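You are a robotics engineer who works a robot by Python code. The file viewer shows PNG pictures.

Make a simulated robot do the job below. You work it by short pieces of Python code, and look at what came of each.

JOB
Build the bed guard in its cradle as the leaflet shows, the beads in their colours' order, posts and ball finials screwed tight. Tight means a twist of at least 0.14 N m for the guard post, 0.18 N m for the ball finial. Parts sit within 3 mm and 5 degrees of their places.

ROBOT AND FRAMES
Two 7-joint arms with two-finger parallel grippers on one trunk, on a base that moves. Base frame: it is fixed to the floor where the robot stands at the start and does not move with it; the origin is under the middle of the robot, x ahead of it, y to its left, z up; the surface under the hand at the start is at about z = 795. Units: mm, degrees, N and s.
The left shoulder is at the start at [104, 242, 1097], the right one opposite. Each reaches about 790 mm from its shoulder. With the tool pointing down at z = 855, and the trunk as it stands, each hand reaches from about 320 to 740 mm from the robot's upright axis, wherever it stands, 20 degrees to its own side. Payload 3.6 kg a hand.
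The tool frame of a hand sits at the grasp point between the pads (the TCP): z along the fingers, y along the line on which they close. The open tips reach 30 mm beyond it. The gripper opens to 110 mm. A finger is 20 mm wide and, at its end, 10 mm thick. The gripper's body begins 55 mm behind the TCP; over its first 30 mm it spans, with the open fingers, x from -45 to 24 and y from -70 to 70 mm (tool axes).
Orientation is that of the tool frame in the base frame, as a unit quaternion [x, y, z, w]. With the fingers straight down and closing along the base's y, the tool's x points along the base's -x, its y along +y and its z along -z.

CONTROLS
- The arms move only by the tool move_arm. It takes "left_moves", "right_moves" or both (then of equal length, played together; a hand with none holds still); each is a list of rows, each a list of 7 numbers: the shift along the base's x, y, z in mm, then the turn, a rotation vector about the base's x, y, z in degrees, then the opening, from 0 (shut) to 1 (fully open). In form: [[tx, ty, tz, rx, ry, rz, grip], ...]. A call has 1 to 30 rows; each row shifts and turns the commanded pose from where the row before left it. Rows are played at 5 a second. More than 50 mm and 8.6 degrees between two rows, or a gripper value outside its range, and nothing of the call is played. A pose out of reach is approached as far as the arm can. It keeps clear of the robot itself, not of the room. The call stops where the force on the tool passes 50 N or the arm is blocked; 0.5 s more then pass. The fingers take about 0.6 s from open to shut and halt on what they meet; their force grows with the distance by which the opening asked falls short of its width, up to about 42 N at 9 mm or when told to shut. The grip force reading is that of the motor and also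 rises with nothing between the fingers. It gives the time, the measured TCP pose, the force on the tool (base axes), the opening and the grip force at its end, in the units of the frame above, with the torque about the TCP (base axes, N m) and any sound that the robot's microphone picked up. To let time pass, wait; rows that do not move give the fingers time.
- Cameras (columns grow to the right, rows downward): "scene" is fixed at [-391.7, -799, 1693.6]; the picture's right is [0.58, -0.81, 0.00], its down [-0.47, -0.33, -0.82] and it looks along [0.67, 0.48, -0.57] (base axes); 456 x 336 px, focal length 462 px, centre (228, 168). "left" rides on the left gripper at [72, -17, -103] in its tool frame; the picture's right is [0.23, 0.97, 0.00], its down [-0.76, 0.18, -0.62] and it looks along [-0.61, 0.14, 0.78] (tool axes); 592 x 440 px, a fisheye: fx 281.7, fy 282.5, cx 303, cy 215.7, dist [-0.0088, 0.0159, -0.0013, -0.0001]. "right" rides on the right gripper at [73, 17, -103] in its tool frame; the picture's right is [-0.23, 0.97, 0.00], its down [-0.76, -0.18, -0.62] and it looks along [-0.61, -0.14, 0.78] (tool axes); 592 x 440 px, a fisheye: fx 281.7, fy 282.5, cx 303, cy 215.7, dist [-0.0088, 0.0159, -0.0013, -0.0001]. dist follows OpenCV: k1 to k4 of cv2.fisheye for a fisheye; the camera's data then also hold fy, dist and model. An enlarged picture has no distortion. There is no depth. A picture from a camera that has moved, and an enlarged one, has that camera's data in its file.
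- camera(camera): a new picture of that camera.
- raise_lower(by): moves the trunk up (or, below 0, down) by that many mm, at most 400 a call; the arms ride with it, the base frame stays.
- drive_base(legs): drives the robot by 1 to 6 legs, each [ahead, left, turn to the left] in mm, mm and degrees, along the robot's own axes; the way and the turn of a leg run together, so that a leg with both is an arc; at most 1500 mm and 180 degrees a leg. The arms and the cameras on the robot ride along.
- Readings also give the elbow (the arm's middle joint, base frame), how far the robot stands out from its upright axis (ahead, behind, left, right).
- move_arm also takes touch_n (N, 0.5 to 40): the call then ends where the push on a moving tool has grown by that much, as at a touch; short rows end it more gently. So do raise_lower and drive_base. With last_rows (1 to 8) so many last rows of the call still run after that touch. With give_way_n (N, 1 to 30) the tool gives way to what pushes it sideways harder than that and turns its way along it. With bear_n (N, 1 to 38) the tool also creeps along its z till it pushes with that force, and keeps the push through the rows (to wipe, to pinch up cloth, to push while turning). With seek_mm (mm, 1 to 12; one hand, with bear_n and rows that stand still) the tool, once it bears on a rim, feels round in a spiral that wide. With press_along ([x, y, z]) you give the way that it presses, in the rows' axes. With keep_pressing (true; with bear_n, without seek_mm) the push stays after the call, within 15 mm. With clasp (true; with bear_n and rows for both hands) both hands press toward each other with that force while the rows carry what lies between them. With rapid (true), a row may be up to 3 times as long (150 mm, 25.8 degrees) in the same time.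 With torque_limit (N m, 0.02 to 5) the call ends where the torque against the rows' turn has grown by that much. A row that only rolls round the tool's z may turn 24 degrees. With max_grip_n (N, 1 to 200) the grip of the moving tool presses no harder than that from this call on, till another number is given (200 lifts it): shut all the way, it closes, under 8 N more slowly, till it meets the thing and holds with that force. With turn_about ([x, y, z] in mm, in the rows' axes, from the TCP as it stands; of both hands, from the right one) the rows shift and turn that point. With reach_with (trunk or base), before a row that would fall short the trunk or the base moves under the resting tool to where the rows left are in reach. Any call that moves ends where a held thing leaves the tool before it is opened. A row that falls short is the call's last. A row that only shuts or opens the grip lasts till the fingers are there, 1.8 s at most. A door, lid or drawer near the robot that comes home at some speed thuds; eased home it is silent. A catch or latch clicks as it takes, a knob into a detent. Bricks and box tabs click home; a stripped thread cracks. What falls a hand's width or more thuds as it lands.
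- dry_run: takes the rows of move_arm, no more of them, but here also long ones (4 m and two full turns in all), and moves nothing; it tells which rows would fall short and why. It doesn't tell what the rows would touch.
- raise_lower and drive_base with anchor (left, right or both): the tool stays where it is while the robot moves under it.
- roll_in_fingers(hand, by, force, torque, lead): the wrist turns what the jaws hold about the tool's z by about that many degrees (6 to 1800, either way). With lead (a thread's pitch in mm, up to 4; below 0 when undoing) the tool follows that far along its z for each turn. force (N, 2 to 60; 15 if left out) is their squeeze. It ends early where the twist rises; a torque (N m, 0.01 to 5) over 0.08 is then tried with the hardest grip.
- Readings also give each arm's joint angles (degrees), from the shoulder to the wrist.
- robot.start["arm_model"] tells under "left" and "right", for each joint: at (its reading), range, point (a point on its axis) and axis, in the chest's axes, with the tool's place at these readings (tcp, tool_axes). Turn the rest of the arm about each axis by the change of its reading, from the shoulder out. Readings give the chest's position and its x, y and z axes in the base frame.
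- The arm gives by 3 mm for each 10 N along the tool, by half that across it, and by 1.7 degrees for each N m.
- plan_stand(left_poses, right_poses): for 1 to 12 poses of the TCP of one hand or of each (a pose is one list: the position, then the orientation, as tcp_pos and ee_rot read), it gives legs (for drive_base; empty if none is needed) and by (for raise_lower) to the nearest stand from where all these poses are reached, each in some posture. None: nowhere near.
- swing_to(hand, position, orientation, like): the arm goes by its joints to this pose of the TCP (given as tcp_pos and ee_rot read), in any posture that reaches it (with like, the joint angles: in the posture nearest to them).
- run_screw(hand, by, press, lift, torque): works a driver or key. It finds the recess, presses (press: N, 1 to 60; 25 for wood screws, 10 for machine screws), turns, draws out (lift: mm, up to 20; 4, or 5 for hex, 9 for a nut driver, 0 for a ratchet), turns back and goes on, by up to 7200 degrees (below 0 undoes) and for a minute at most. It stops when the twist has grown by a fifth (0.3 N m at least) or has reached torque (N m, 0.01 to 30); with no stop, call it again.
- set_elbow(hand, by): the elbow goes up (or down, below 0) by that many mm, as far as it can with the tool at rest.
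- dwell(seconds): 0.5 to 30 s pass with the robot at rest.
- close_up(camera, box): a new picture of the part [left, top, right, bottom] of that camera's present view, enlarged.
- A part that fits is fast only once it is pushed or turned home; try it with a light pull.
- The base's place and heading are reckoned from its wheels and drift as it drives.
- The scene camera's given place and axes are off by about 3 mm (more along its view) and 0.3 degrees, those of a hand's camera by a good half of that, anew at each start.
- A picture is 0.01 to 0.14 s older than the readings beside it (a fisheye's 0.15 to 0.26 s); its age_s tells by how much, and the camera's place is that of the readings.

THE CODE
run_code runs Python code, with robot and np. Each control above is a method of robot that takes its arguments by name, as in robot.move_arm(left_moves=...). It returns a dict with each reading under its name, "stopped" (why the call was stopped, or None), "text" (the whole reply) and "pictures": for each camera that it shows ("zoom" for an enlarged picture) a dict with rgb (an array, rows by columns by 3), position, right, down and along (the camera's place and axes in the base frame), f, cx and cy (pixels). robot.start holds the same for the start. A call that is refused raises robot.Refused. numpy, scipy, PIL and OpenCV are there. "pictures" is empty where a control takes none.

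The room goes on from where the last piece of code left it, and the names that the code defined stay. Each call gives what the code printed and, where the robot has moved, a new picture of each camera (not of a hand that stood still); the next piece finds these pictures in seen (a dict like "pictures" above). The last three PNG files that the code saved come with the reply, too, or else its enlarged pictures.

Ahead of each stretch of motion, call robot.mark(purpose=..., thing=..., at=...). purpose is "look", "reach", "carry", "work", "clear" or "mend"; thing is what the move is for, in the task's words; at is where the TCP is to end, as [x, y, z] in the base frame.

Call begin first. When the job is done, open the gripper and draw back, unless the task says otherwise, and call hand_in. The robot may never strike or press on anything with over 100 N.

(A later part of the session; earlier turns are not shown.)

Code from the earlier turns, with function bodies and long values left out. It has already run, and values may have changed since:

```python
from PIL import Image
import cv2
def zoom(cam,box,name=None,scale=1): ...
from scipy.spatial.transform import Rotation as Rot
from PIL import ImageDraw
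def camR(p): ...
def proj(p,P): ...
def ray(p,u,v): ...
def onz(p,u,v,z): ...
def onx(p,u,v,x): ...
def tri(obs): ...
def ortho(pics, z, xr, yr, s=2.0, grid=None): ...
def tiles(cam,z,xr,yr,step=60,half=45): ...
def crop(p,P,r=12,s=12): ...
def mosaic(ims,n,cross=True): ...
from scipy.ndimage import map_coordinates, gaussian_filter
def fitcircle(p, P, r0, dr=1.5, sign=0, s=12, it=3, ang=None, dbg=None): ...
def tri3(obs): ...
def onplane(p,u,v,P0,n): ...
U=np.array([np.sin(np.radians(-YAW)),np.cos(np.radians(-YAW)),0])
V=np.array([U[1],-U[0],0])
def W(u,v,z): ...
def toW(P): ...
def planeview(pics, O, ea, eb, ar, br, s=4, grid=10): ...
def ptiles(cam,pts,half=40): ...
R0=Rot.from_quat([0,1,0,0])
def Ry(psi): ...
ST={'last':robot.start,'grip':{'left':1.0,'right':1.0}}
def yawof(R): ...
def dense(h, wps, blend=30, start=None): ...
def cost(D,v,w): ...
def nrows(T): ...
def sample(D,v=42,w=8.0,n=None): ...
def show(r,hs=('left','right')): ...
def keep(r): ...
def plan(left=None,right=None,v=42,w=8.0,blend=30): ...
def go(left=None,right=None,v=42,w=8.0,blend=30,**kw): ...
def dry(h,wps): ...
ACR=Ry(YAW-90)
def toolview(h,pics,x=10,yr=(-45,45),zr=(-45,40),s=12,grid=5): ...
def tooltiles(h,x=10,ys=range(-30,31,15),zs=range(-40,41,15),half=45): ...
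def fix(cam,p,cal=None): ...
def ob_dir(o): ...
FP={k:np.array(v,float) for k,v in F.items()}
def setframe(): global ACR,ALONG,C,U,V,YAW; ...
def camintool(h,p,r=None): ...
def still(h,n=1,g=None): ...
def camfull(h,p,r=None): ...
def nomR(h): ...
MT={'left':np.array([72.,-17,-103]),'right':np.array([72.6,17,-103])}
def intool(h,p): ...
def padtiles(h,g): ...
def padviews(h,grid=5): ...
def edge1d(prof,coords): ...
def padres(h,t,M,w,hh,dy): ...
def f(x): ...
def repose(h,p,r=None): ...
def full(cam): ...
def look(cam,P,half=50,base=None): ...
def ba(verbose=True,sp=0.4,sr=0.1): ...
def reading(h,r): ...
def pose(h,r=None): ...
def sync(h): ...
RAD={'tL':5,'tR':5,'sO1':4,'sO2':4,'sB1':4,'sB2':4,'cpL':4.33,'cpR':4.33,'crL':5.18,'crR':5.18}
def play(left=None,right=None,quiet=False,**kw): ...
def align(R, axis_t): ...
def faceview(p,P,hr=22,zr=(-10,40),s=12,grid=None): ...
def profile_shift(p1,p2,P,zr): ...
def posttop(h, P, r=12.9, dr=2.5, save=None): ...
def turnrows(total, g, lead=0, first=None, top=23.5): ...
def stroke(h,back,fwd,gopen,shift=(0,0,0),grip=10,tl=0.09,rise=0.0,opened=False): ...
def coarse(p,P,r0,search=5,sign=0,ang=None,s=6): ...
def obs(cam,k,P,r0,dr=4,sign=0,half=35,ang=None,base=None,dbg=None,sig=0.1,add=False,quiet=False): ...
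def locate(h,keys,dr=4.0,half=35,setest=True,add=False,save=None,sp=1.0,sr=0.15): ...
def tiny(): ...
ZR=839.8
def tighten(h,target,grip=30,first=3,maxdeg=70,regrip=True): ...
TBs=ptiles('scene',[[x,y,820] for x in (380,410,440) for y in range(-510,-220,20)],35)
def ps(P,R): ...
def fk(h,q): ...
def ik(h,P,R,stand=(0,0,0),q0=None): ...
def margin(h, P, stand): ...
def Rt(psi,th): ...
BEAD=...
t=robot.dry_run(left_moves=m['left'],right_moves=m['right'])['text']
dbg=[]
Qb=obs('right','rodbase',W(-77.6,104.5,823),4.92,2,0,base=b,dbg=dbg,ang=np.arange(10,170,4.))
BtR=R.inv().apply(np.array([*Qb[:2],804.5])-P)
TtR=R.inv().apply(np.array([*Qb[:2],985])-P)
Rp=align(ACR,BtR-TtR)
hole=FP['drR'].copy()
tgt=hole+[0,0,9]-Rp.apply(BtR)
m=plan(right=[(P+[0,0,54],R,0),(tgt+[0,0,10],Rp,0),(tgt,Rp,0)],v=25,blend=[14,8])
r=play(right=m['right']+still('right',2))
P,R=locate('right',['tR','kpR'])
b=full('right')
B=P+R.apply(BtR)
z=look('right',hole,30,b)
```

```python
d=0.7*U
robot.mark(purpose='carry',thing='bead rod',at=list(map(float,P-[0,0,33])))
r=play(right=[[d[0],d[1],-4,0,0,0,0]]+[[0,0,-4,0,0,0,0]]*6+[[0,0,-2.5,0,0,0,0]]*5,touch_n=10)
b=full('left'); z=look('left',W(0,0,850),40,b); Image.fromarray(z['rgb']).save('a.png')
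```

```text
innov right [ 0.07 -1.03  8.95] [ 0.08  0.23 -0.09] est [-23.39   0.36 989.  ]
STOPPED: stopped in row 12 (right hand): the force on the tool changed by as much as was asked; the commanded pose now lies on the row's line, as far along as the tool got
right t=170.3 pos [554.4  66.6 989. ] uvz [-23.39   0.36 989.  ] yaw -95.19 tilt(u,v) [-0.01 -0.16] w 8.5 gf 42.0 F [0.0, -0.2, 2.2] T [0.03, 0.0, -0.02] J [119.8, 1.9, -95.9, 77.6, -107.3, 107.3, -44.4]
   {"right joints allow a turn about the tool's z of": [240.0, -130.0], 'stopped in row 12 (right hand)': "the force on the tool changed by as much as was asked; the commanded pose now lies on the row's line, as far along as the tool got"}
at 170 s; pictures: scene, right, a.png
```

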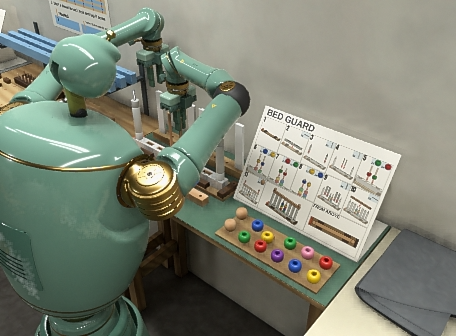

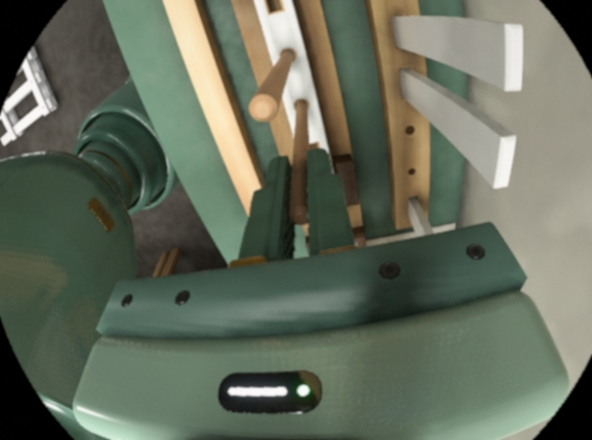

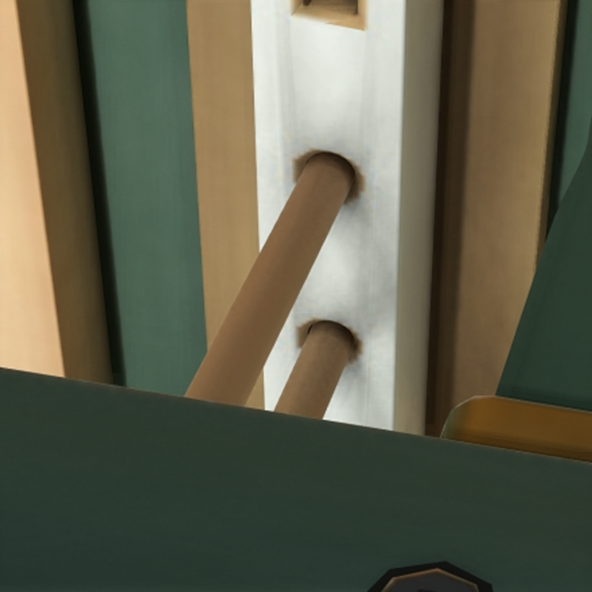

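```python
BEAD={'blue1':(449.3,-297.3),'yellow1':(424.8,-344.3),'green2':(440.3,-407.3),'red2':(431.3,-516),'green1':(389.6,-292.6),'red1':(385,-347),'blue2':(376,-457),'yellow2':(371.6,-512)}
P,R=pose('right')
robot.mark(purpose='clear',thing='bead rod',at=list(map(float,P+[0,0,55])))
r=play(right=still('right',1,24),quiet=True)
bx=np.array([*BEAD['red1'],0.])
robot.mark(purpose='reach',thing='red bead',at=list(map(float,bx+[0,0,837])))
m=plan(right=[(P+[0,0,62],R,30),(W(-190,-115,1030),Ry(-70),44),(bx+[0,0,925],Ry(-40),44),(bx+[0,0,880],Ry(-40),44)],v=45,blend=[14,70,30])['right']
t=robot.dry_run(right_moves=m)['text']; print(t,len(m))
if 'every row' in t:
    r=play(right=m+still('right',2,44))
    T=ptiles('right',[[x,y,820] for x in (380,410,440,460) for y in range(-510,-220,20)],45)
    ortho(T,826,[350,490],[-530,-200],3.6,20).save('a.png')
```

```text
every row is in reach 15
  innov right [-0.61 -1.36 -1.2 ] [0.15 0.07 0.12] est [-449.69 -136.24  879.16]
right t=174.4 pos [ 383.6 -347.5  878.8] uvz [-449.87 -136.64  878.8 ] yaw -39.88 tilt(u,v) [ 0.14 -0.08] w 43.7 gf 0.0 F [-0.2, -0.3, -0.7] T [0.01, 0.02, 0.04] J [120.4, 92.7, -112.2, 138.8, -127.7, 105.2, -126.8]
   {"right joints allow a turn about the tool's z of": [300.0, -40.0]}
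at 174 s; pictures: scene, right, a.png
```

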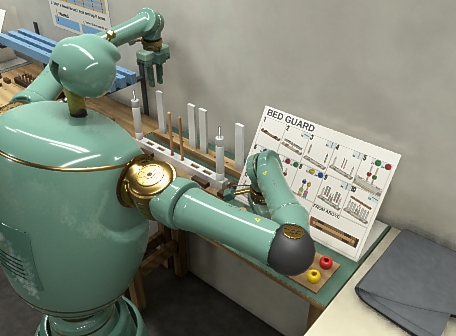

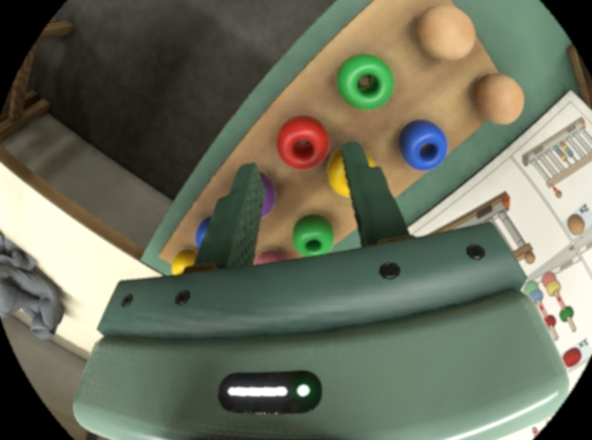

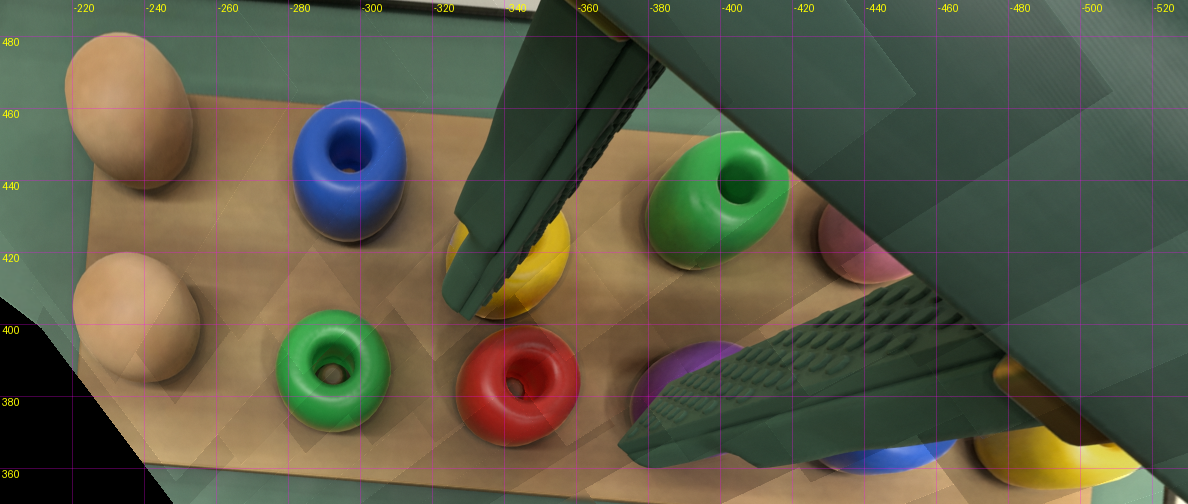

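```python
bx=np.array([386,-347.7,0.])
robot.mark(purpose='reach',thing='red bead',at=list(map(float,bx+[0,0,837])))
m=plan(right=[(bx+[0,0,864],Ry(-32),42),(bx+[0,0,837],Ry(-32),42)],v=14,blend=8)['right']
r=play(right=m+still('right',1,42),quiet=True); print(r['stopped'],r['right_ft_force'])
r=play(right=still('right',3,0))
def beadview(h='right',z=23,s=10):
    P,R=pose(h); b=full(h); p=look(h,P+R.apply([0,0,z]),65,b); M=R.as_matrix()
    return p,planeview(p,P+M[:,2]*z,M[:,1],M[:,0],[-28,28],[-35,28],s,5)
p,im=beadview(); mosaic([im,Image.fromarray(p['rgb'])],2,False).save('a.png')
```

```text
None [-0.2, 0.2, 0.4]
  innov right [-0.96 -1.69 -0.14] [-0.  0. -0.] est [-449.8  -134.39  837.08]
right t=176.9 pos [ 384.8 -348.1  837. ] uvz [-450.37 -135.4   837.  ] yaw -32.05 tilt(u,v) [0. 0.] w 32.4 gf 42.0 F [0.2, 0.5, -0.4] T [-0.01, 0.01, -0.02] J [114.0, 91.0, -116.1, 137.1, -130.5, 95.1, -129.4]
   {"right joints allow a turn about the tool's z of": [300.0, -40.0]}
at 177 s; pictures: scene, right, a.png
```

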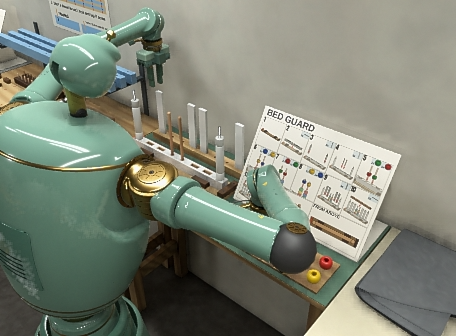

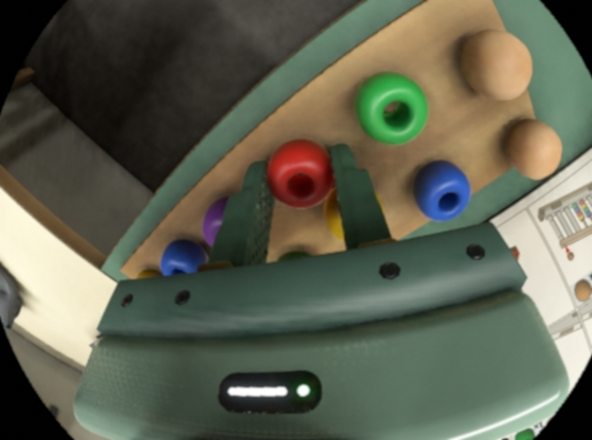

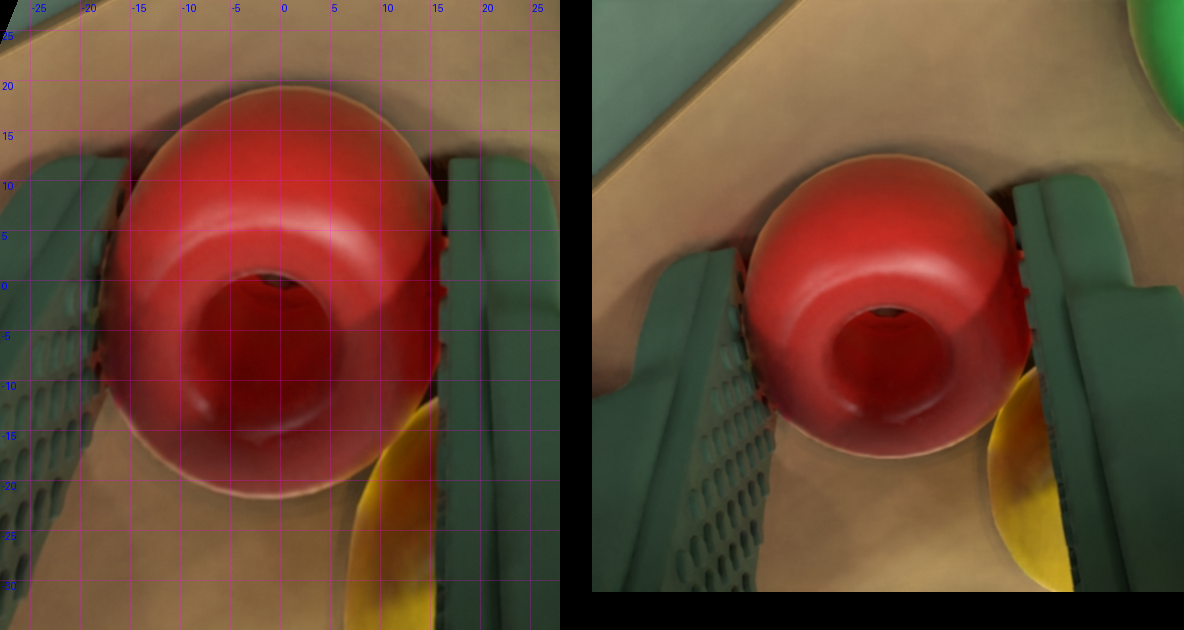

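```python
RB=Ry(-65)
RODT={'L':W(23.5,0,999.5),'R':W(-24.3,0,999.5)}
def carry_bead(rod,name):
    P,R=pose('right'); top=RODT[rod]; tg=np.array([top[0],top[1],1064.])
    robot.mark(purpose='carry',thing=name,at=[float(top[0]),float(top[1]),952.])
    m=plan(right=[(P+[0,0,70],R,0),(W(-190,-112,1035),RB,0),(tg+[0,0,4],RB,0),(tg,RB,0)],v=45,blend=[35,70,2])['right']
    t=robot.dry_run(right_moves=m)['text']
    if 'every row' not in t: print(t); return None
    r=play(right=m+still('right',2,0)); return r
def see_rod(rod,keys=('tR','kpR','krL'),save='a.png'):
    P,R=pose('right'); b=full('right'); dbg=[]; M=R.as_matrix()
    c=b['position']-RODT[rod]; a=np.degrees(np.arctan2(c[1],c[0]))
    Q=obs('right','rodtop',RODT[rod],4.95,5,0,base=b,dbg=dbg,ang=np.r_[a-110:a-70:4,a+70:a+110:4,a-70:a+70:7],half=30); ok=obs.last[1]
    p,im=beadview(s=6)
    e=edges_bead(p); t=R.inv().apply(Q-P); print('   rod top in tool',t,'bead x,y',e)
    mosaic([im,dbg[0],Image.fromarray(p['rgb']).resize((378,378))],3,False).save(save)
    return Q,e,ok
def edges_bead(p,h='right'):
    P,R=pose(h); M=R.as_matrix(); s=10
    im=np.asarray(planeview(p,P+M[:,2]*23,M[:,1],M[:,0],[-28,28],[-35,28],s,None)).astype(float); xs=28-(np.arange(630)+.5)/s
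    m=abs(xs-19.5)<4; top=edge1d(im[m,283:297].mean(1),xs[m]); m=abs(xs-(top-41.5))<1.5; bot=edge1d(im[m,255:269].mean(1),xs[m])
    return np.array([(top+bot)/2+0.8,0,top-bot])
r=carry_bead('L','red bead')
Q,e,ok=see_rod('L')
```

```text
innov right [0.48 0.66 1.5 ] [ 0.1  -0.06  0.16] est [  23.84    0.46 1065.05]
right t=180.6 pos [ 558.5  113.8 1065.5] uvz [  23.98    0.66 1065.5 ] yaw -64.84 tilt(u,v) [0.1  0.05] w 31.8 gf 41.4 F [0.8, 0.0, 0.1] T [-0.01, 0.02, -0.01] J [128.9, -9.5, -96.7, 58.9, -101.2, 114.8, -85.3]
   {"right joints allow a turn about the tool's z of": [280.0, -80.0]}
   right rodtop uvz [ 24.7  -4.9 999.5] off [ 1.2 -4.9] r 4.97 e 0.32 POOR
   rod top in tool [ 3.34 -4.33 65.55] bead x,y [-0.8   0.   40.85]
at 181 s; pictures: scene, right, a.png
```

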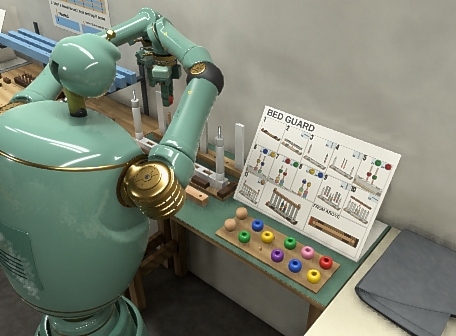

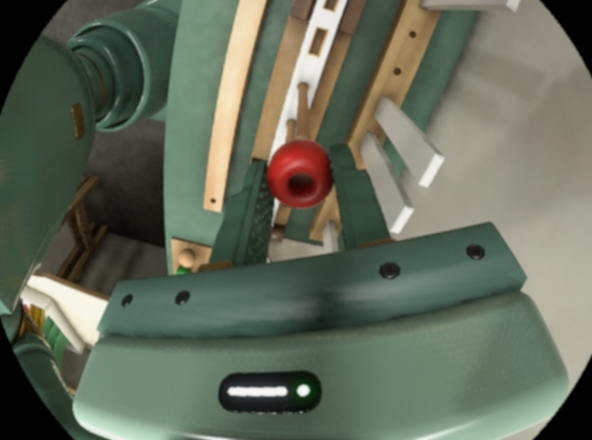

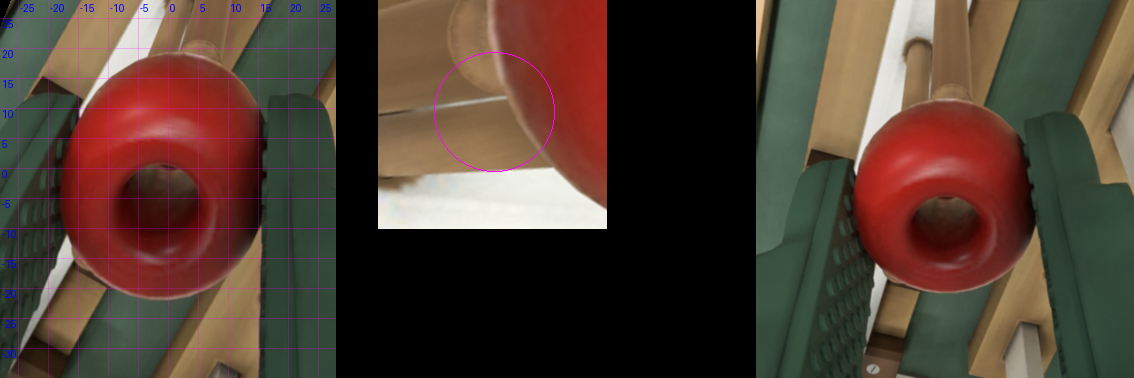

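```python
def see_rod(rod,save='a.png'):
    P,R=pose('right'); b=full('right'); M=R.as_matrix()
    p,im=beadview(s=7); e=edges_bead(p)
    z=look('right',RODT[rod],30,b); t0=R.inv().apply(RODT[rod]-P)
    c=b['position']-RODT[rod]; a=np.degrees(np.arctan2(c[1],c[0])); ang=np.arange(a-85,a+86,4.)
    P1=coarse(z,RODT[rod],4.97,3.5,0,ang); Q,r_,er=fitcircle(z,P1,4.97,0.4,0,ang=ang)
    t=R.inv().apply(Q-P); print('   rod top',toW(Q),'r %.2f e %.2f'%(r_,er),'in tool',t,'bead x',e)
    v=planeview(z,P+M[:,2]*t[2],M[:,1],M[:,0],[-12,12],[-8,20],15,2); d=ImageDraw.Draw(v)
    d.ellipse([(t[1]-r_+12)*15,(20-t[0]-r_)*15,(t[1]+r_+12)*15,(20-t[0]+r_)*15],outline=(0,255,0))
    mosaic([im,v],2,False).save(save); return Q,e,er<0.08 and abs(r_-4.97)<0.35
Q,e,ok=see_rod('L')
```

```text
rod top [ 19.79   2.87 999.5 ] r 5.57 e 0.11 in tool [-4.78 -0.03 65.55] bead x [-0.8   0.   40.85]
at 181 s; pictures: a.png
```

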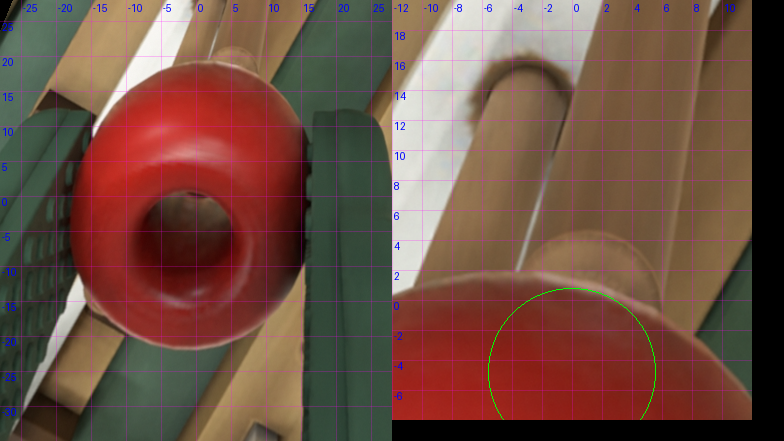

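```python
def thread(dx,dy,zend=952.5):
    P,R=pose('right'); d=R.apply([dx,dy,0]); d[2]=0; A=P+d
    m=plan(right=[(A-[0,0,18],R,0),(np.array([A[0],A[1],zend]),R,0)],v=15,blend=5)['right']
    r=play(right=m+still('right',1,0)); return r
r=thread(0.5,1.2)
z=look('right',W(24,0,930),80); Image.fromarray(z['rgb']).save('a.png')
```

```text
innov right [-0.75 -0.21 -1.2 ] [ 0. -0.  0.] est [ 24.34   1.11 951.66]
right t=183.1 pos [558.9 113.9 951.3] uvz [ 24.11   1.05 951.3 ] yaw -64.84 tilt(u,v) [0.1  0.05] w 31.8 gf 42.2 F [0.0, -0.1, -0.6] T [-0.01, 0.02, -0.02] J [116.7, -7.6, -99.6, 67.2, -105.4, 102.1, -73.8]
   {"right joints allow a turn about the tool's z of": [270.0, -100.0]}
at 183 s; pictures: scene, right, a.png
```

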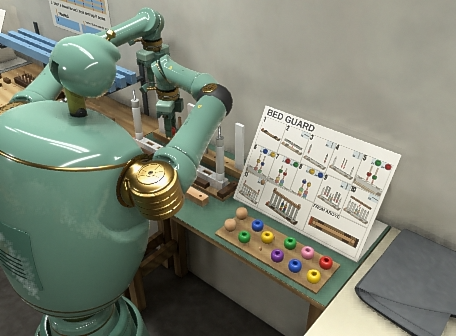

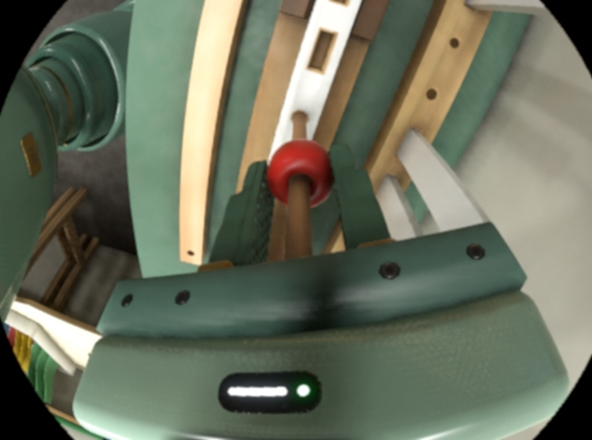

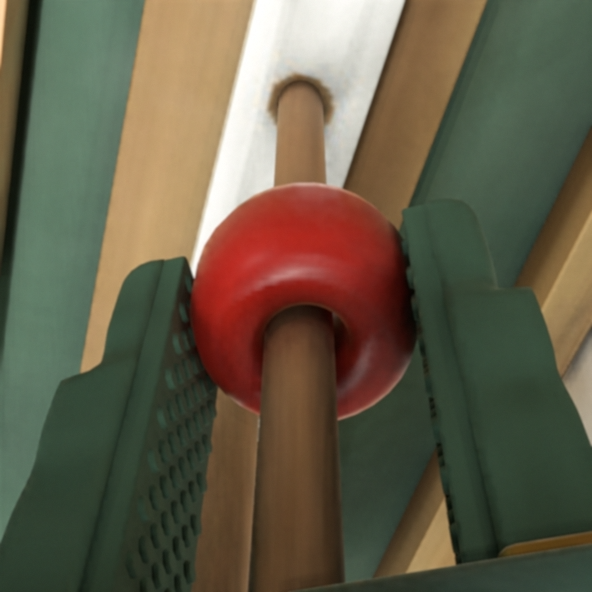

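```python
def flow(h,wps,blend=30,v=46,w=8.0,v0=16,v1=10,k=0.32):
    # rows with a gentle start and a gentle end
    P,R,G=dense(h,wps,blend); ds=np.linalg.norm(np.diff(P,axis=0),axis=1); s=np.cumsum(ds)-ds/2; L=ds.sum()
    vv=np.minimum(v,np.minimum(v0+k*s,v1+k*(L-s)))
    d=np.maximum(np.maximum(ds/vv,np.degrees((R[1:]*R[:-1].inv()).magnitude())/w),np.abs(np.diff(G))/35)+1e-7
    c=np.concatenate([[0],np.cumsum(d)]); n=int(np.ceil(c[-1])); idx=np.clip(np.searchsorted(c,np.linspace(0,c[-1],n+1)),0,len(c)-1); idx[0]=0; idx[-1]=len(c)-1
    return [[*map(float,P[b]-P[a]),*map(float,np.degrees((R[b]*R[a].inv()).as_rotvec())),float(np.clip(G[b]/110,0,1))] for a,b in zip(idx[:-1],idx[1:])]
BEAD.update(green1=(390.3,-292.8),blue1=(449.8,-297.5),green2=(441,-407.3))
def next_bead(key,name,prev,yaw=-65):
    P,R=pose('right'); bx=np.array([*BEAD[key],0.]); Rb=Ry(yaw)
    ST['grip']['right']=44/110
    m=flow('right',[(np.array([P[0],P[1],1052]),R,44),(W(-190,-112,1030),RB,44),(bx+[0,0,915],Rb,44),(bx+[0,0,837],Rb,44)],blend=[14,70,35])
    t=robot.dry_run(right_moves=m)['text']
    if 'every row' not in t: print(t); ST['grip']['right']=0; return None
    robot.mark(purpose='clear',thing=prev,at=[float(P[0]),float(P[1]),1045.])
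    r=play(right=still('right',1,44),quiet=True); print('released',[(k,v) for k,v in r.items() if 'sound' in k or 'hear' in k])
    robot.mark(purpose='reach',thing=name,at=list(map(float,bx+[0,0,837])))
    r=play(right=m+still('right',1,44),quiet=True); print(len(m),'rows',r['stopped'],r['right_tcp_pos'],r['right_ft_force'],[(k,v) for k,v in r.items() if 'sound' in k or 'hear' in k])
    if r['stopped'] or abs(r['right_ft_force'][2])>3: return None
    r=play(right=still('right',2,0))
    p,im=beadview(s=7); print('bead x',edges_bead(p))
    zs=look('scene',W(0,0,880),30); mosaic([im,Image.fromarray(zs['rgb'])],2,False).save('a.png')
    return r
r=next_bead('green1','green bead','red bead')
```

```text
released []
18 rows None [389.6, -292.4, 836.3] [0.1, -0.3, -0.9] []
  innov right [ 0.5   0.18 -0.1 ] [-0.  -0.  -0.1] est [-394.43 -134.82  836.46]
right t=188.7 pos [ 390.  -292.1  836.4] uvz [-394.13 -134.71  836.4 ] yaw -65.09 tilt(u,v) [-0.21  0.15] w 31.9 gf 42.5 F [-0.4, -0.2, 1.0] T [0.01, 0.03, 0.01] J [111.6, 79.6, -115.5, 140.5, -130.9, 93.1, -80.9]
   {"right joints allow a turn about the tool's z of": [250.0, -90.0]}
bead x [-1.35  0.   40.94]
at 189 s; pictures: scene, right, a.png
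```

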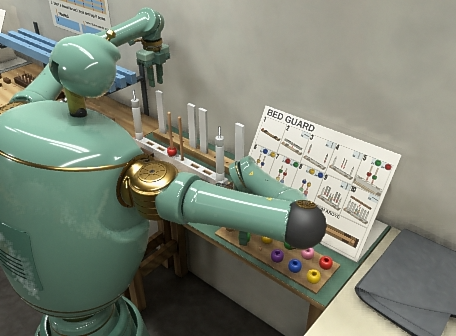

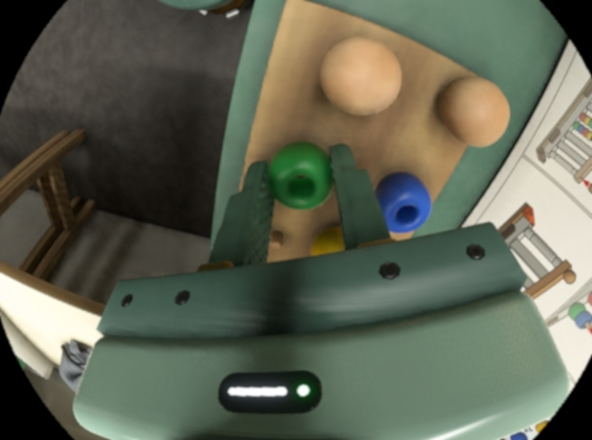

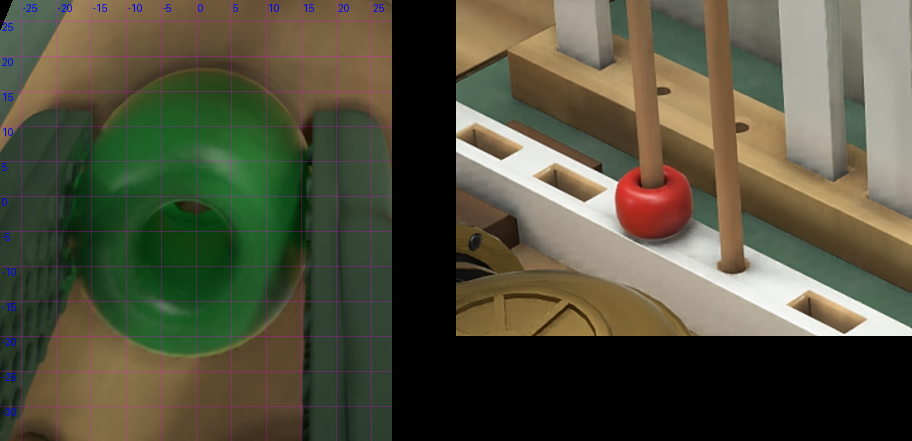

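```python
RODT['L']=W(24.2,1.2,999.5)
def carry_bead(rod,name):
    P,R=pose('right'); top=RODT[rod]; bxo=edges_bead(beadview()[0])[0]; tg=np.array([top[0],top[1],1072.])-RB.apply([bxo,0,0])
    m=flow('right',[(P+[0,0,75],R,0),(W(-190,-112,1040),RB,0),(tg+[0,0,2],RB,0),(tg,RB,0)],blend=[38,70,1],v1=14)
    t=robot.dry_run(right_moves=m)['text']
    if 'every row' not in t: print(t); return None
    robot.mark(purpose='carry',thing=name,at=[float(top[0]),float(top[1]),952.])
    r=play(right=m+still('right',2,0)); return r
def see_rod(rod,save='a.png'):
    P,R=pose('right'); b=full('right'); M=R.as_matrix()
    p,im=beadview(s=7); e=edges_bead(p)
    z=look('right',RODT[rod],30,b)
    c=b['position']-RODT[rod]; a=np.degrees(np.arctan2(c[1],c[0])); ang=np.arange(a-80,a+81,4.)
    t0=R.inv().apply(RODT[rod]-P); s=15; O=P+M[:,2]*t0[2]
    v=planeview(z,O,M[:,1],M[:,0],[-12,12],[-12,16],s,None); g=gaussian_filter(np.asarray(v).astype(float),(1.5,1.5,0))
    # wood-coloured rim: a thin bright line, searched where the bead does not hide it
    an=np.radians(np.arange(-60,61,4.))+np.arctan2(MT['right'][1],MT['right'][0]); best=(-1e9,)
    def sm(x,y,r): return np.stack([map_coordinates(g[...,j],[(16-x-r*np.cos(an))*s-.5,(y+12+r*np.sin(an))*s-.5],order=1) for j in range(3)],-1)
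    for x in np.arange(-4,4.1,0.15):
        for y in np.arange(-4,4.1,0.15):
            i,o_=sm(x,y,4.75),sm(x,y,5.35); wood=(abs(i[:,0]/i[:,1]-1.33)<0.22)&(abs(i[:,2]/i[:,1]-0.72)<0.2)
            sc=(np.sqrt(np.clip((i-o_).sum(1),0,None))*wood).mean()
            if sc>best[0]: best=(sc,x,y)
    _,x,y=best; Q=O+M[:,0]*x+M[:,1]*y; print('   rod top',toW(Q),'score %.1f'%best[0],'in tool %.2f %.2f'%(x,y),'bead x',e)
    v=planeview(z,O,M[:,1],M[:,0],[-12,12],[-12,16],s,2); d=ImageDraw.Draw(v); d.arc([(y-5+12)*s,(16-x-5)*s,(y+5+12)*s,(16-x+5)*s],-10,190,fill=(0,255,0))
    mosaic([im,v],2,False).save(save); return np.array([x-e[0],y]),Q
r=carry_bead('R','green bead')
dd,Q=see_rod('R'); print(dd)
```

```text
innov right [0.14 0.3  1.1 ] [0.16 0.04 0.07] est [ -22.8    -0.58 1072.77]
right t=192.0 pos [ 553.6   67.3 1073.1] uvz [ -22.76   -0.49 1073.1 ] yaw -64.93 tilt(u,v) [ 0.15 -0.05] w 31.8 gf 42.2 F [-0.3, 0.3, -0.3] T [0.01, 0.01, 0.02] J [130.2, -0.2, -96.1, 70.2, -100.8, 114.4, -83.0]
   {"right joints allow a turn about the tool's z of": [280.0, -90.0]}
   rod top [-23.59   1.18 999.5 ] score 6.9 in tool -1.75 1.10 bead x [-1.69  0.   41.32]
[-0.06  1.1 ]
at 192 s; pictures: scene, right, a.png
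```

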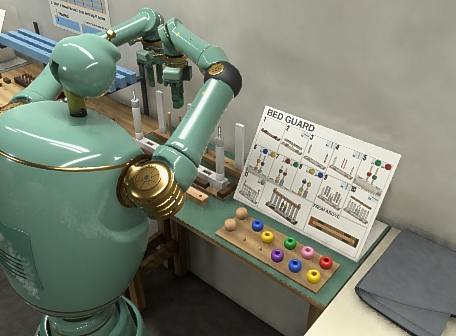

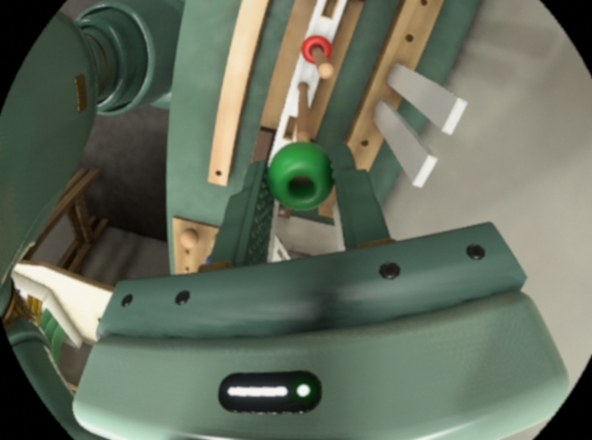

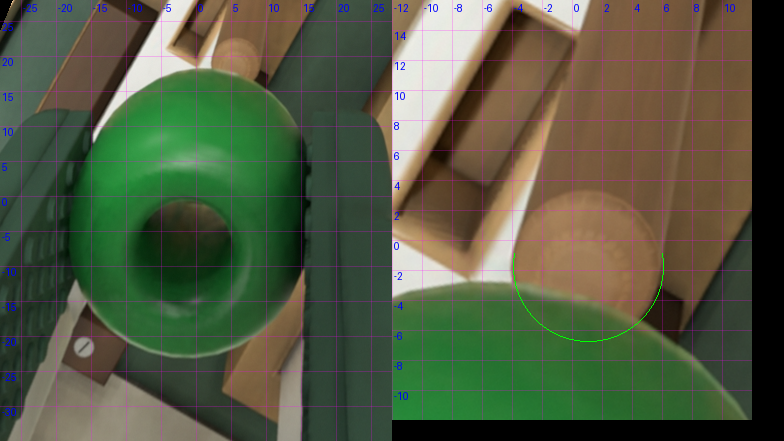

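```python
RODT['R']=(RODT['R']+Q)/2
r=thread(*dd)
assert not r['stopped'] and abs(r['right_ft_force'][2])<4
r=next_bead('blue1','blue bead','green bead')
```

```text
innov right [ 1.16  1.69 -1.9 ] [-0.12 -0.19  0.  ] est [-21.5    1.58 951.17]
right t=194.5 pos [556.3  68.7 950.6] uvz [-21.15   2.09 950.6 ] yaw -64.93 tilt(u,v) [0.05 0.15] w 31.8 gf 41.6 F [0.2, 0.1, -0.3] T [0.0, -0.01, -0.02] J [117.3, 1.5, -99.4, 78.7, -106.2, 101.2, -71.1]
   {"right joints allow a turn about the tool's z of": [270.0, -100.0]}
released []
17 rows None [448.4, -297.8, 837.9] [-0.1, -0.2, 0.5] []
  innov right [ 0.07 -0.67  0.09] [0. 0. 0.] est [-394.99  -75.86  837.65]
right t=199.6 pos [ 448.2 -297.6  837.7] uvz [-394.94  -76.26  837.7 ] yaw -64.84 tilt(u,v) [ 0.01 -0.26] w 31.8 gf 41.7 F [0.4, -0.5, 0.0] T [0.01, 0.0, 0.0] J [111.8, 72.6, -113.5, 128.0, -124.6, 90.9, -86.1]
   {"right joints allow a turn about the tool's z of": [260.0, -90.0]}
bead x [-0.73  0.   40.71]
at 200 s; pictures: scene, right, a.png
```

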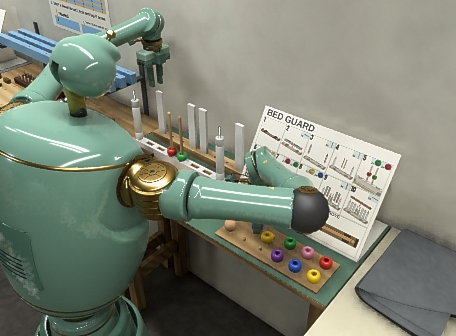

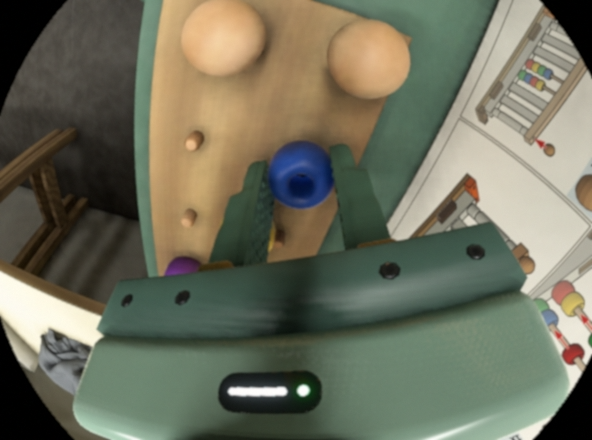

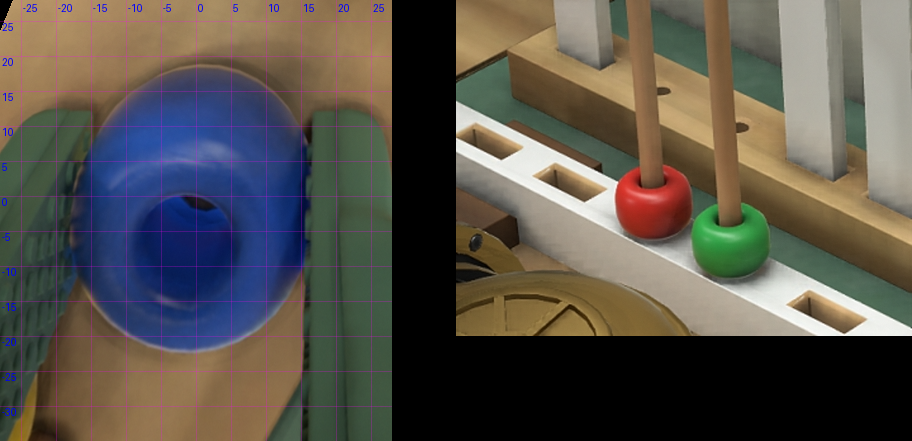

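```python
r=carry_bead('R','blue bead')
dd,Q=see_rod('R'); print(dd)
```

```text
innov right [-0.15  0.64  1.5 ] [-0.06 -0.1   0.  ] est [ -23.41    0.68 1073.05]
right t=203.0 pos [ 554.9   66.5 1073.5] uvz [ -23.45    0.87 1073.5 ] yaw -65.00 tilt(u,v) [-0.05  0.1 ] w 31.8 gf 42.3 F [0.3, 0.2, -0.6] T [0.03, -0.01, -0.01] J [130.5, -0.3, -96.5, 69.9, -100.6, 114.3, -83.3]
   {"right joints allow a turn about the tool's z of": [280.0, -90.0]}
   rod top [-24.34   1.01 999.5 ] score 7.2 in tool -0.85 -0.25 bead x [-1.08  0.   41.18]
[ 0.23 -0.25]
at 203 s; pictures: scene, right, a.png
```

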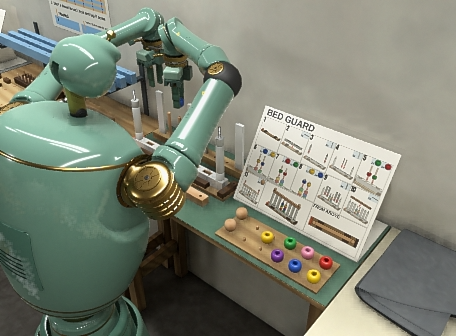

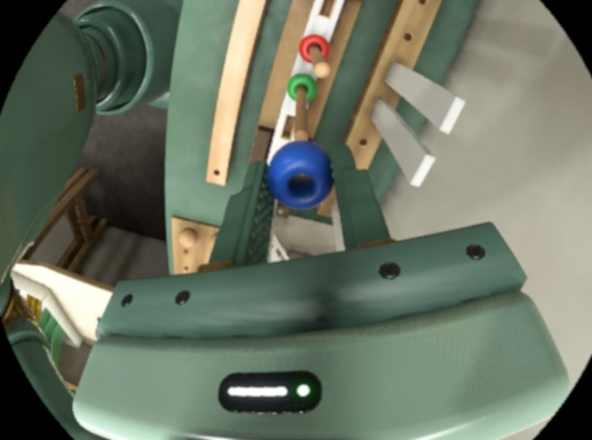

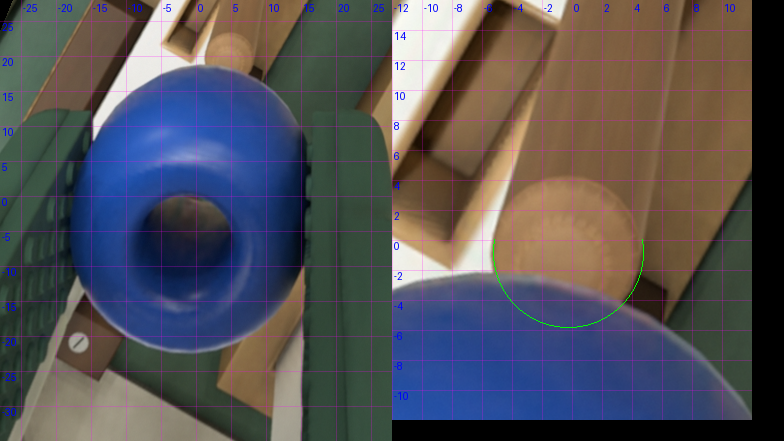

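```python
TBn=ptiles('scene',[[x,y,820] for x in (380,410,440) for y in range(-510,-220,20)],35)
mosaic([ortho(T,826,[350,490],[-530,-200],2.5,20) for T in(TBs,TBn)],1,False).save('b.png')
A=[np.asarray(ortho(T,826,[410,440],[-362,-330],10)).astype(np.float32) for T in(TBs,TBn)]
A=[((a[...,0]>170)&(a[...,1]>140)&(a[...,2]<110)).astype(np.float32) for a in A]; sh=cv2.phaseCorrelate(A[0],A[1])[0]; print('yellow shift mm',np.array(sh)/10)
assert np.hypot(*sh)<15
r=thread(*dd)
assert not r['stopped'] and abs(r['right_ft_force'][2])<4
r=next_bead('yellow1','yellow bead','blue bead',yaw=-30)
```

```text
yellow shift mm [ 0.02 -0.06]
  innov right [ 0.   -0.39 -0.5 ] [-0.   -0.    0.16] est [-23.33   0.07 952.15]
right t=205.4 pos [554.   66.7 952. ] uvz [-23.33  -0.05 952.  ] yaw -64.84 tilt(u,v) [-0.05  0.1 ] w 31.8 gf 41.8 F [0.2, -0.6, 0.0] T [0.04, 0.0, -0.02] J [117.7, 1.8, -99.6, 79.4, -105.9, 101.0, -70.6]
   {"right joints allow a turn about the tool's z of": [270.0, -100.0]}
released []
18 rows None [423.2, -344.1, 838.0] [-0.2, 0.2, 0.8] []
  innov right [0.57 0.59 0.48] [ 0.03  0.11 -0.  ] est [-443.16  -96.74  837.91]
right t=211.0 pos [ 424.3 -343.7  838.2] uvz [-442.81  -96.38  838.2 ] yaw -30.27 tilt(u,v) [ 0.15 -0.2 ] w 32.1 gf 41.8 F [-0.5, 0.2, 0.4] T [-0.03, 0.0, -0.01] J [117.1, 83.3, -118.5, 129.9, -126.1, 92.4, -130.2]
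   {"right joints allow a turn about the tool's z of": [300.0, -40.0]}
bead x [-2.16  0.   41.53]
at 211 s; pictures: scene, right, b.png, a.png
```

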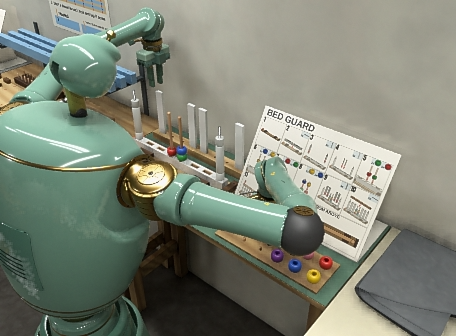

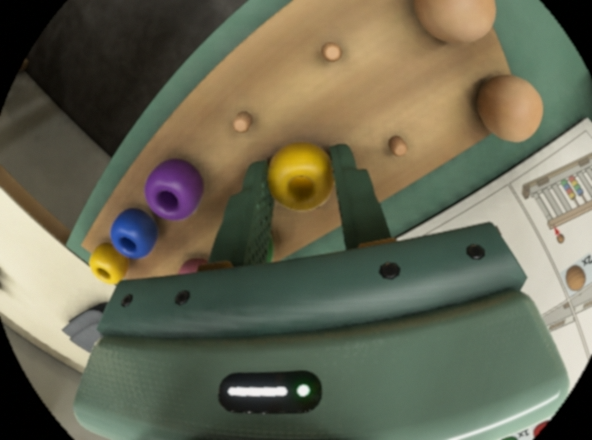

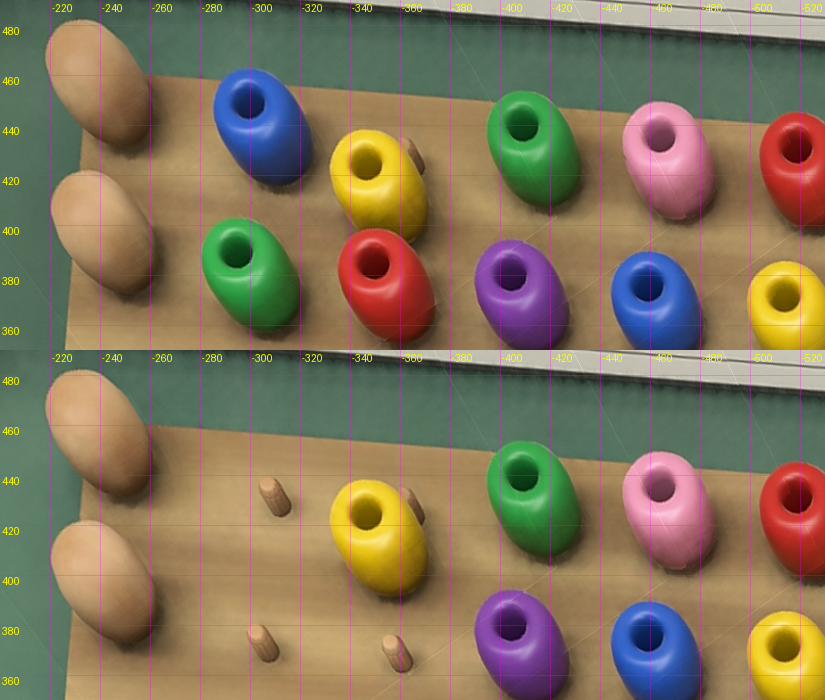

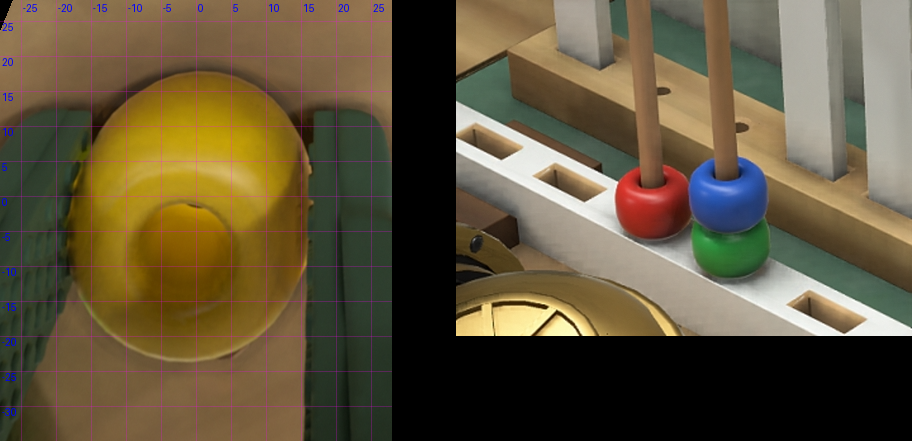

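```python
r=carry_bead('L','yellow bead')
dd,Q=see_rod('L'); print(dd)
```

```text
innov right [ 0.36 -0.07  0.1 ] [-0.04  0.16  0.  ] est [  26.33    0.08 1072.07]
right t=214.7 pos [ 558.1  116.3 1072.1] uvz [  26.44    0.06 1072.1 ] yaw -65.00 tilt(u,v) [-0.05 -0.15] w 31.8 gf 42.1 F [0.5, 0.0, -0.5] T [0.02, 0.0, -0.04] J [130.0, -10.9, -98.2, 56.1, -99.4, 115.3, -87.1]
   {"right joints allow a turn about the tool's z of": [260.0, -80.0]}
   rod top [ 24.26  -0.12 999.5 ] score 6.9 in tool -1.75 -1.00 bead x [-2.25  0.   41.55]
[ 0.5 -1. ]
at 215 s; pictures: scene, right, a.png
```

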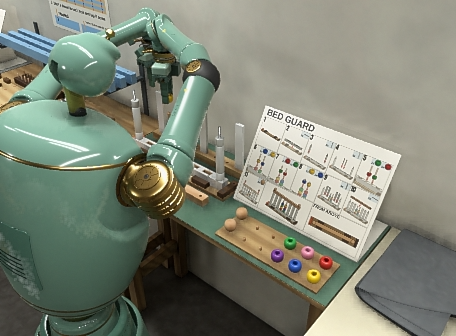

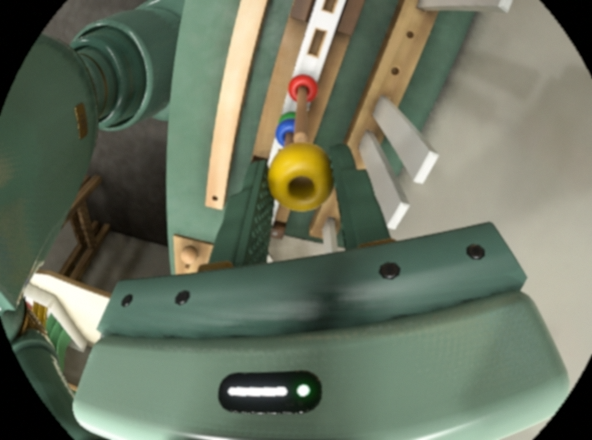

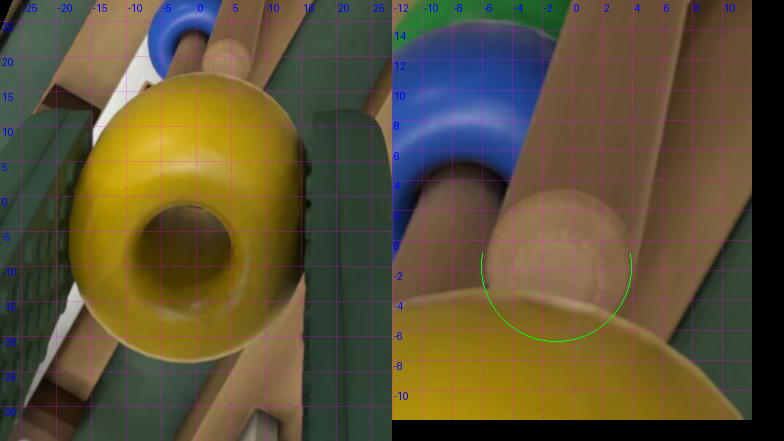

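```python
RODT['L']=(RODT['L']+Q)/2
r=thread(*dd)
assert not r['stopped'] and abs(r['right_ft_force'][2])<4
r=next_bead('green2','green bead','yellow bead')
```

```text
innov right [-1.42  1.32 -2.  ] [-0.  0.  0.] est [ 25.28  -0.11 951.1 ]
right t=217.1 pos [558.2 114.7 950.5] uvz [ 24.86   0.29 950.5 ] yaw -65.00 tilt(u,v) [-0.05 -0.15] w 31.8 gf 42.3 F [-0.3, -0.4, 0.9] T [0.03, 0.03, 0.04] J [117.0, -8.2, -100.8, 66.7, -103.9, 101.2, -73.6]
   {"right joints allow a turn about the tool's z of": [270.0, -100.0]}
released []
20 rows None [440.4, -405.3, 836.1] [1.2, -0.3, -0.2] []
  innov right [-0.07 -0.33  1.78] [0. 0. 0.] est [-503.29  -75.26  837.33]
right t=222.8 pos [ 440.3 -405.7  838.4] uvz [-503.33  -75.46  838.4 ] yaw -65.00 tilt(u,v) [ 0.05 -0.1 ] w 31.9 gf 41.5 F [0.5, -0.1, -0.8] T [0.02, -0.02, 0.0] J [116.8, 88.2, -116.7, 120.4, -124.5, 93.3, -110.2]
   {"right joints allow a turn about the tool's z of": [280.0, -60.0]}
bead x [-2.01  0.   41.07]
at 223 s; pictures: scene, right, a.png
```

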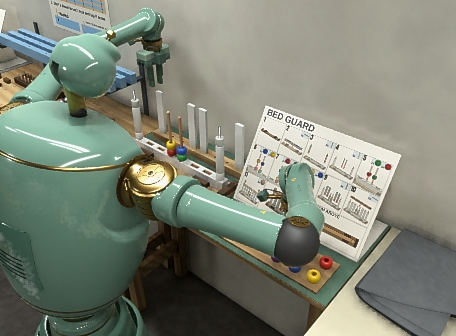

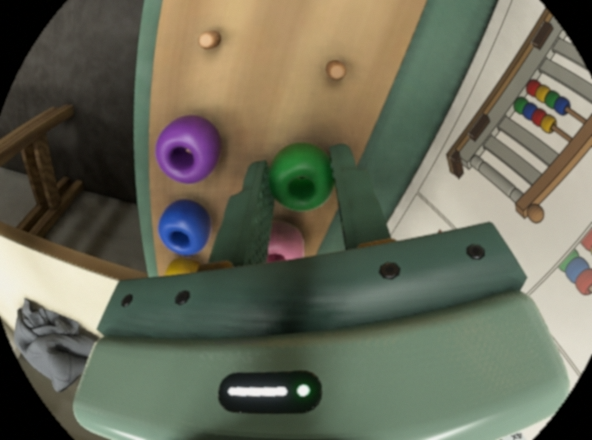

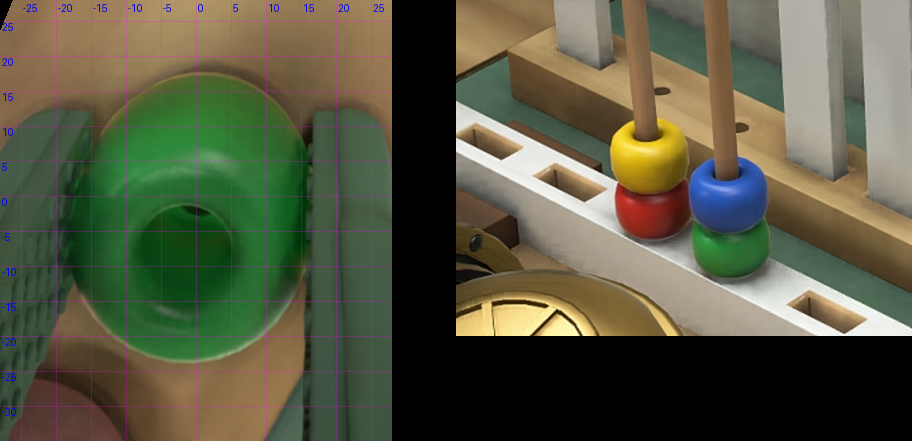

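```python
r=carry_bead('L','green bead')
dd,Q=see_rod('L'); print(dd)
```

```text
innov right [-0.58  1.2  -0.1 ] [0.06 0.1  0.07] est [  25.57    0.39 1071.93]
right t=226.9 pos [ 558.7  115.2 1071.9] uvz [  25.39    0.74 1071.9 ] yaw -64.93 tilt(u,v) [ 0.05 -0.1 ] w 32.0 gf 41.7 F [0.5, -0.7, 0.2] T [0.0, 0.0, 0.01] J [130.8, -10.6, -98.8, 56.7, -98.2, 114.7, -86.8]
   {"right joints allow a turn about the tool's z of": [260.0, -80.0]}
   rod top [ 29.15   0.56 999.51] score 7.9 in tool 2.90 2.00 bead x [-2.03  0.   41.03]
[4.93 2.  ]
at 227 s; pictures: scene, right, a.png
```

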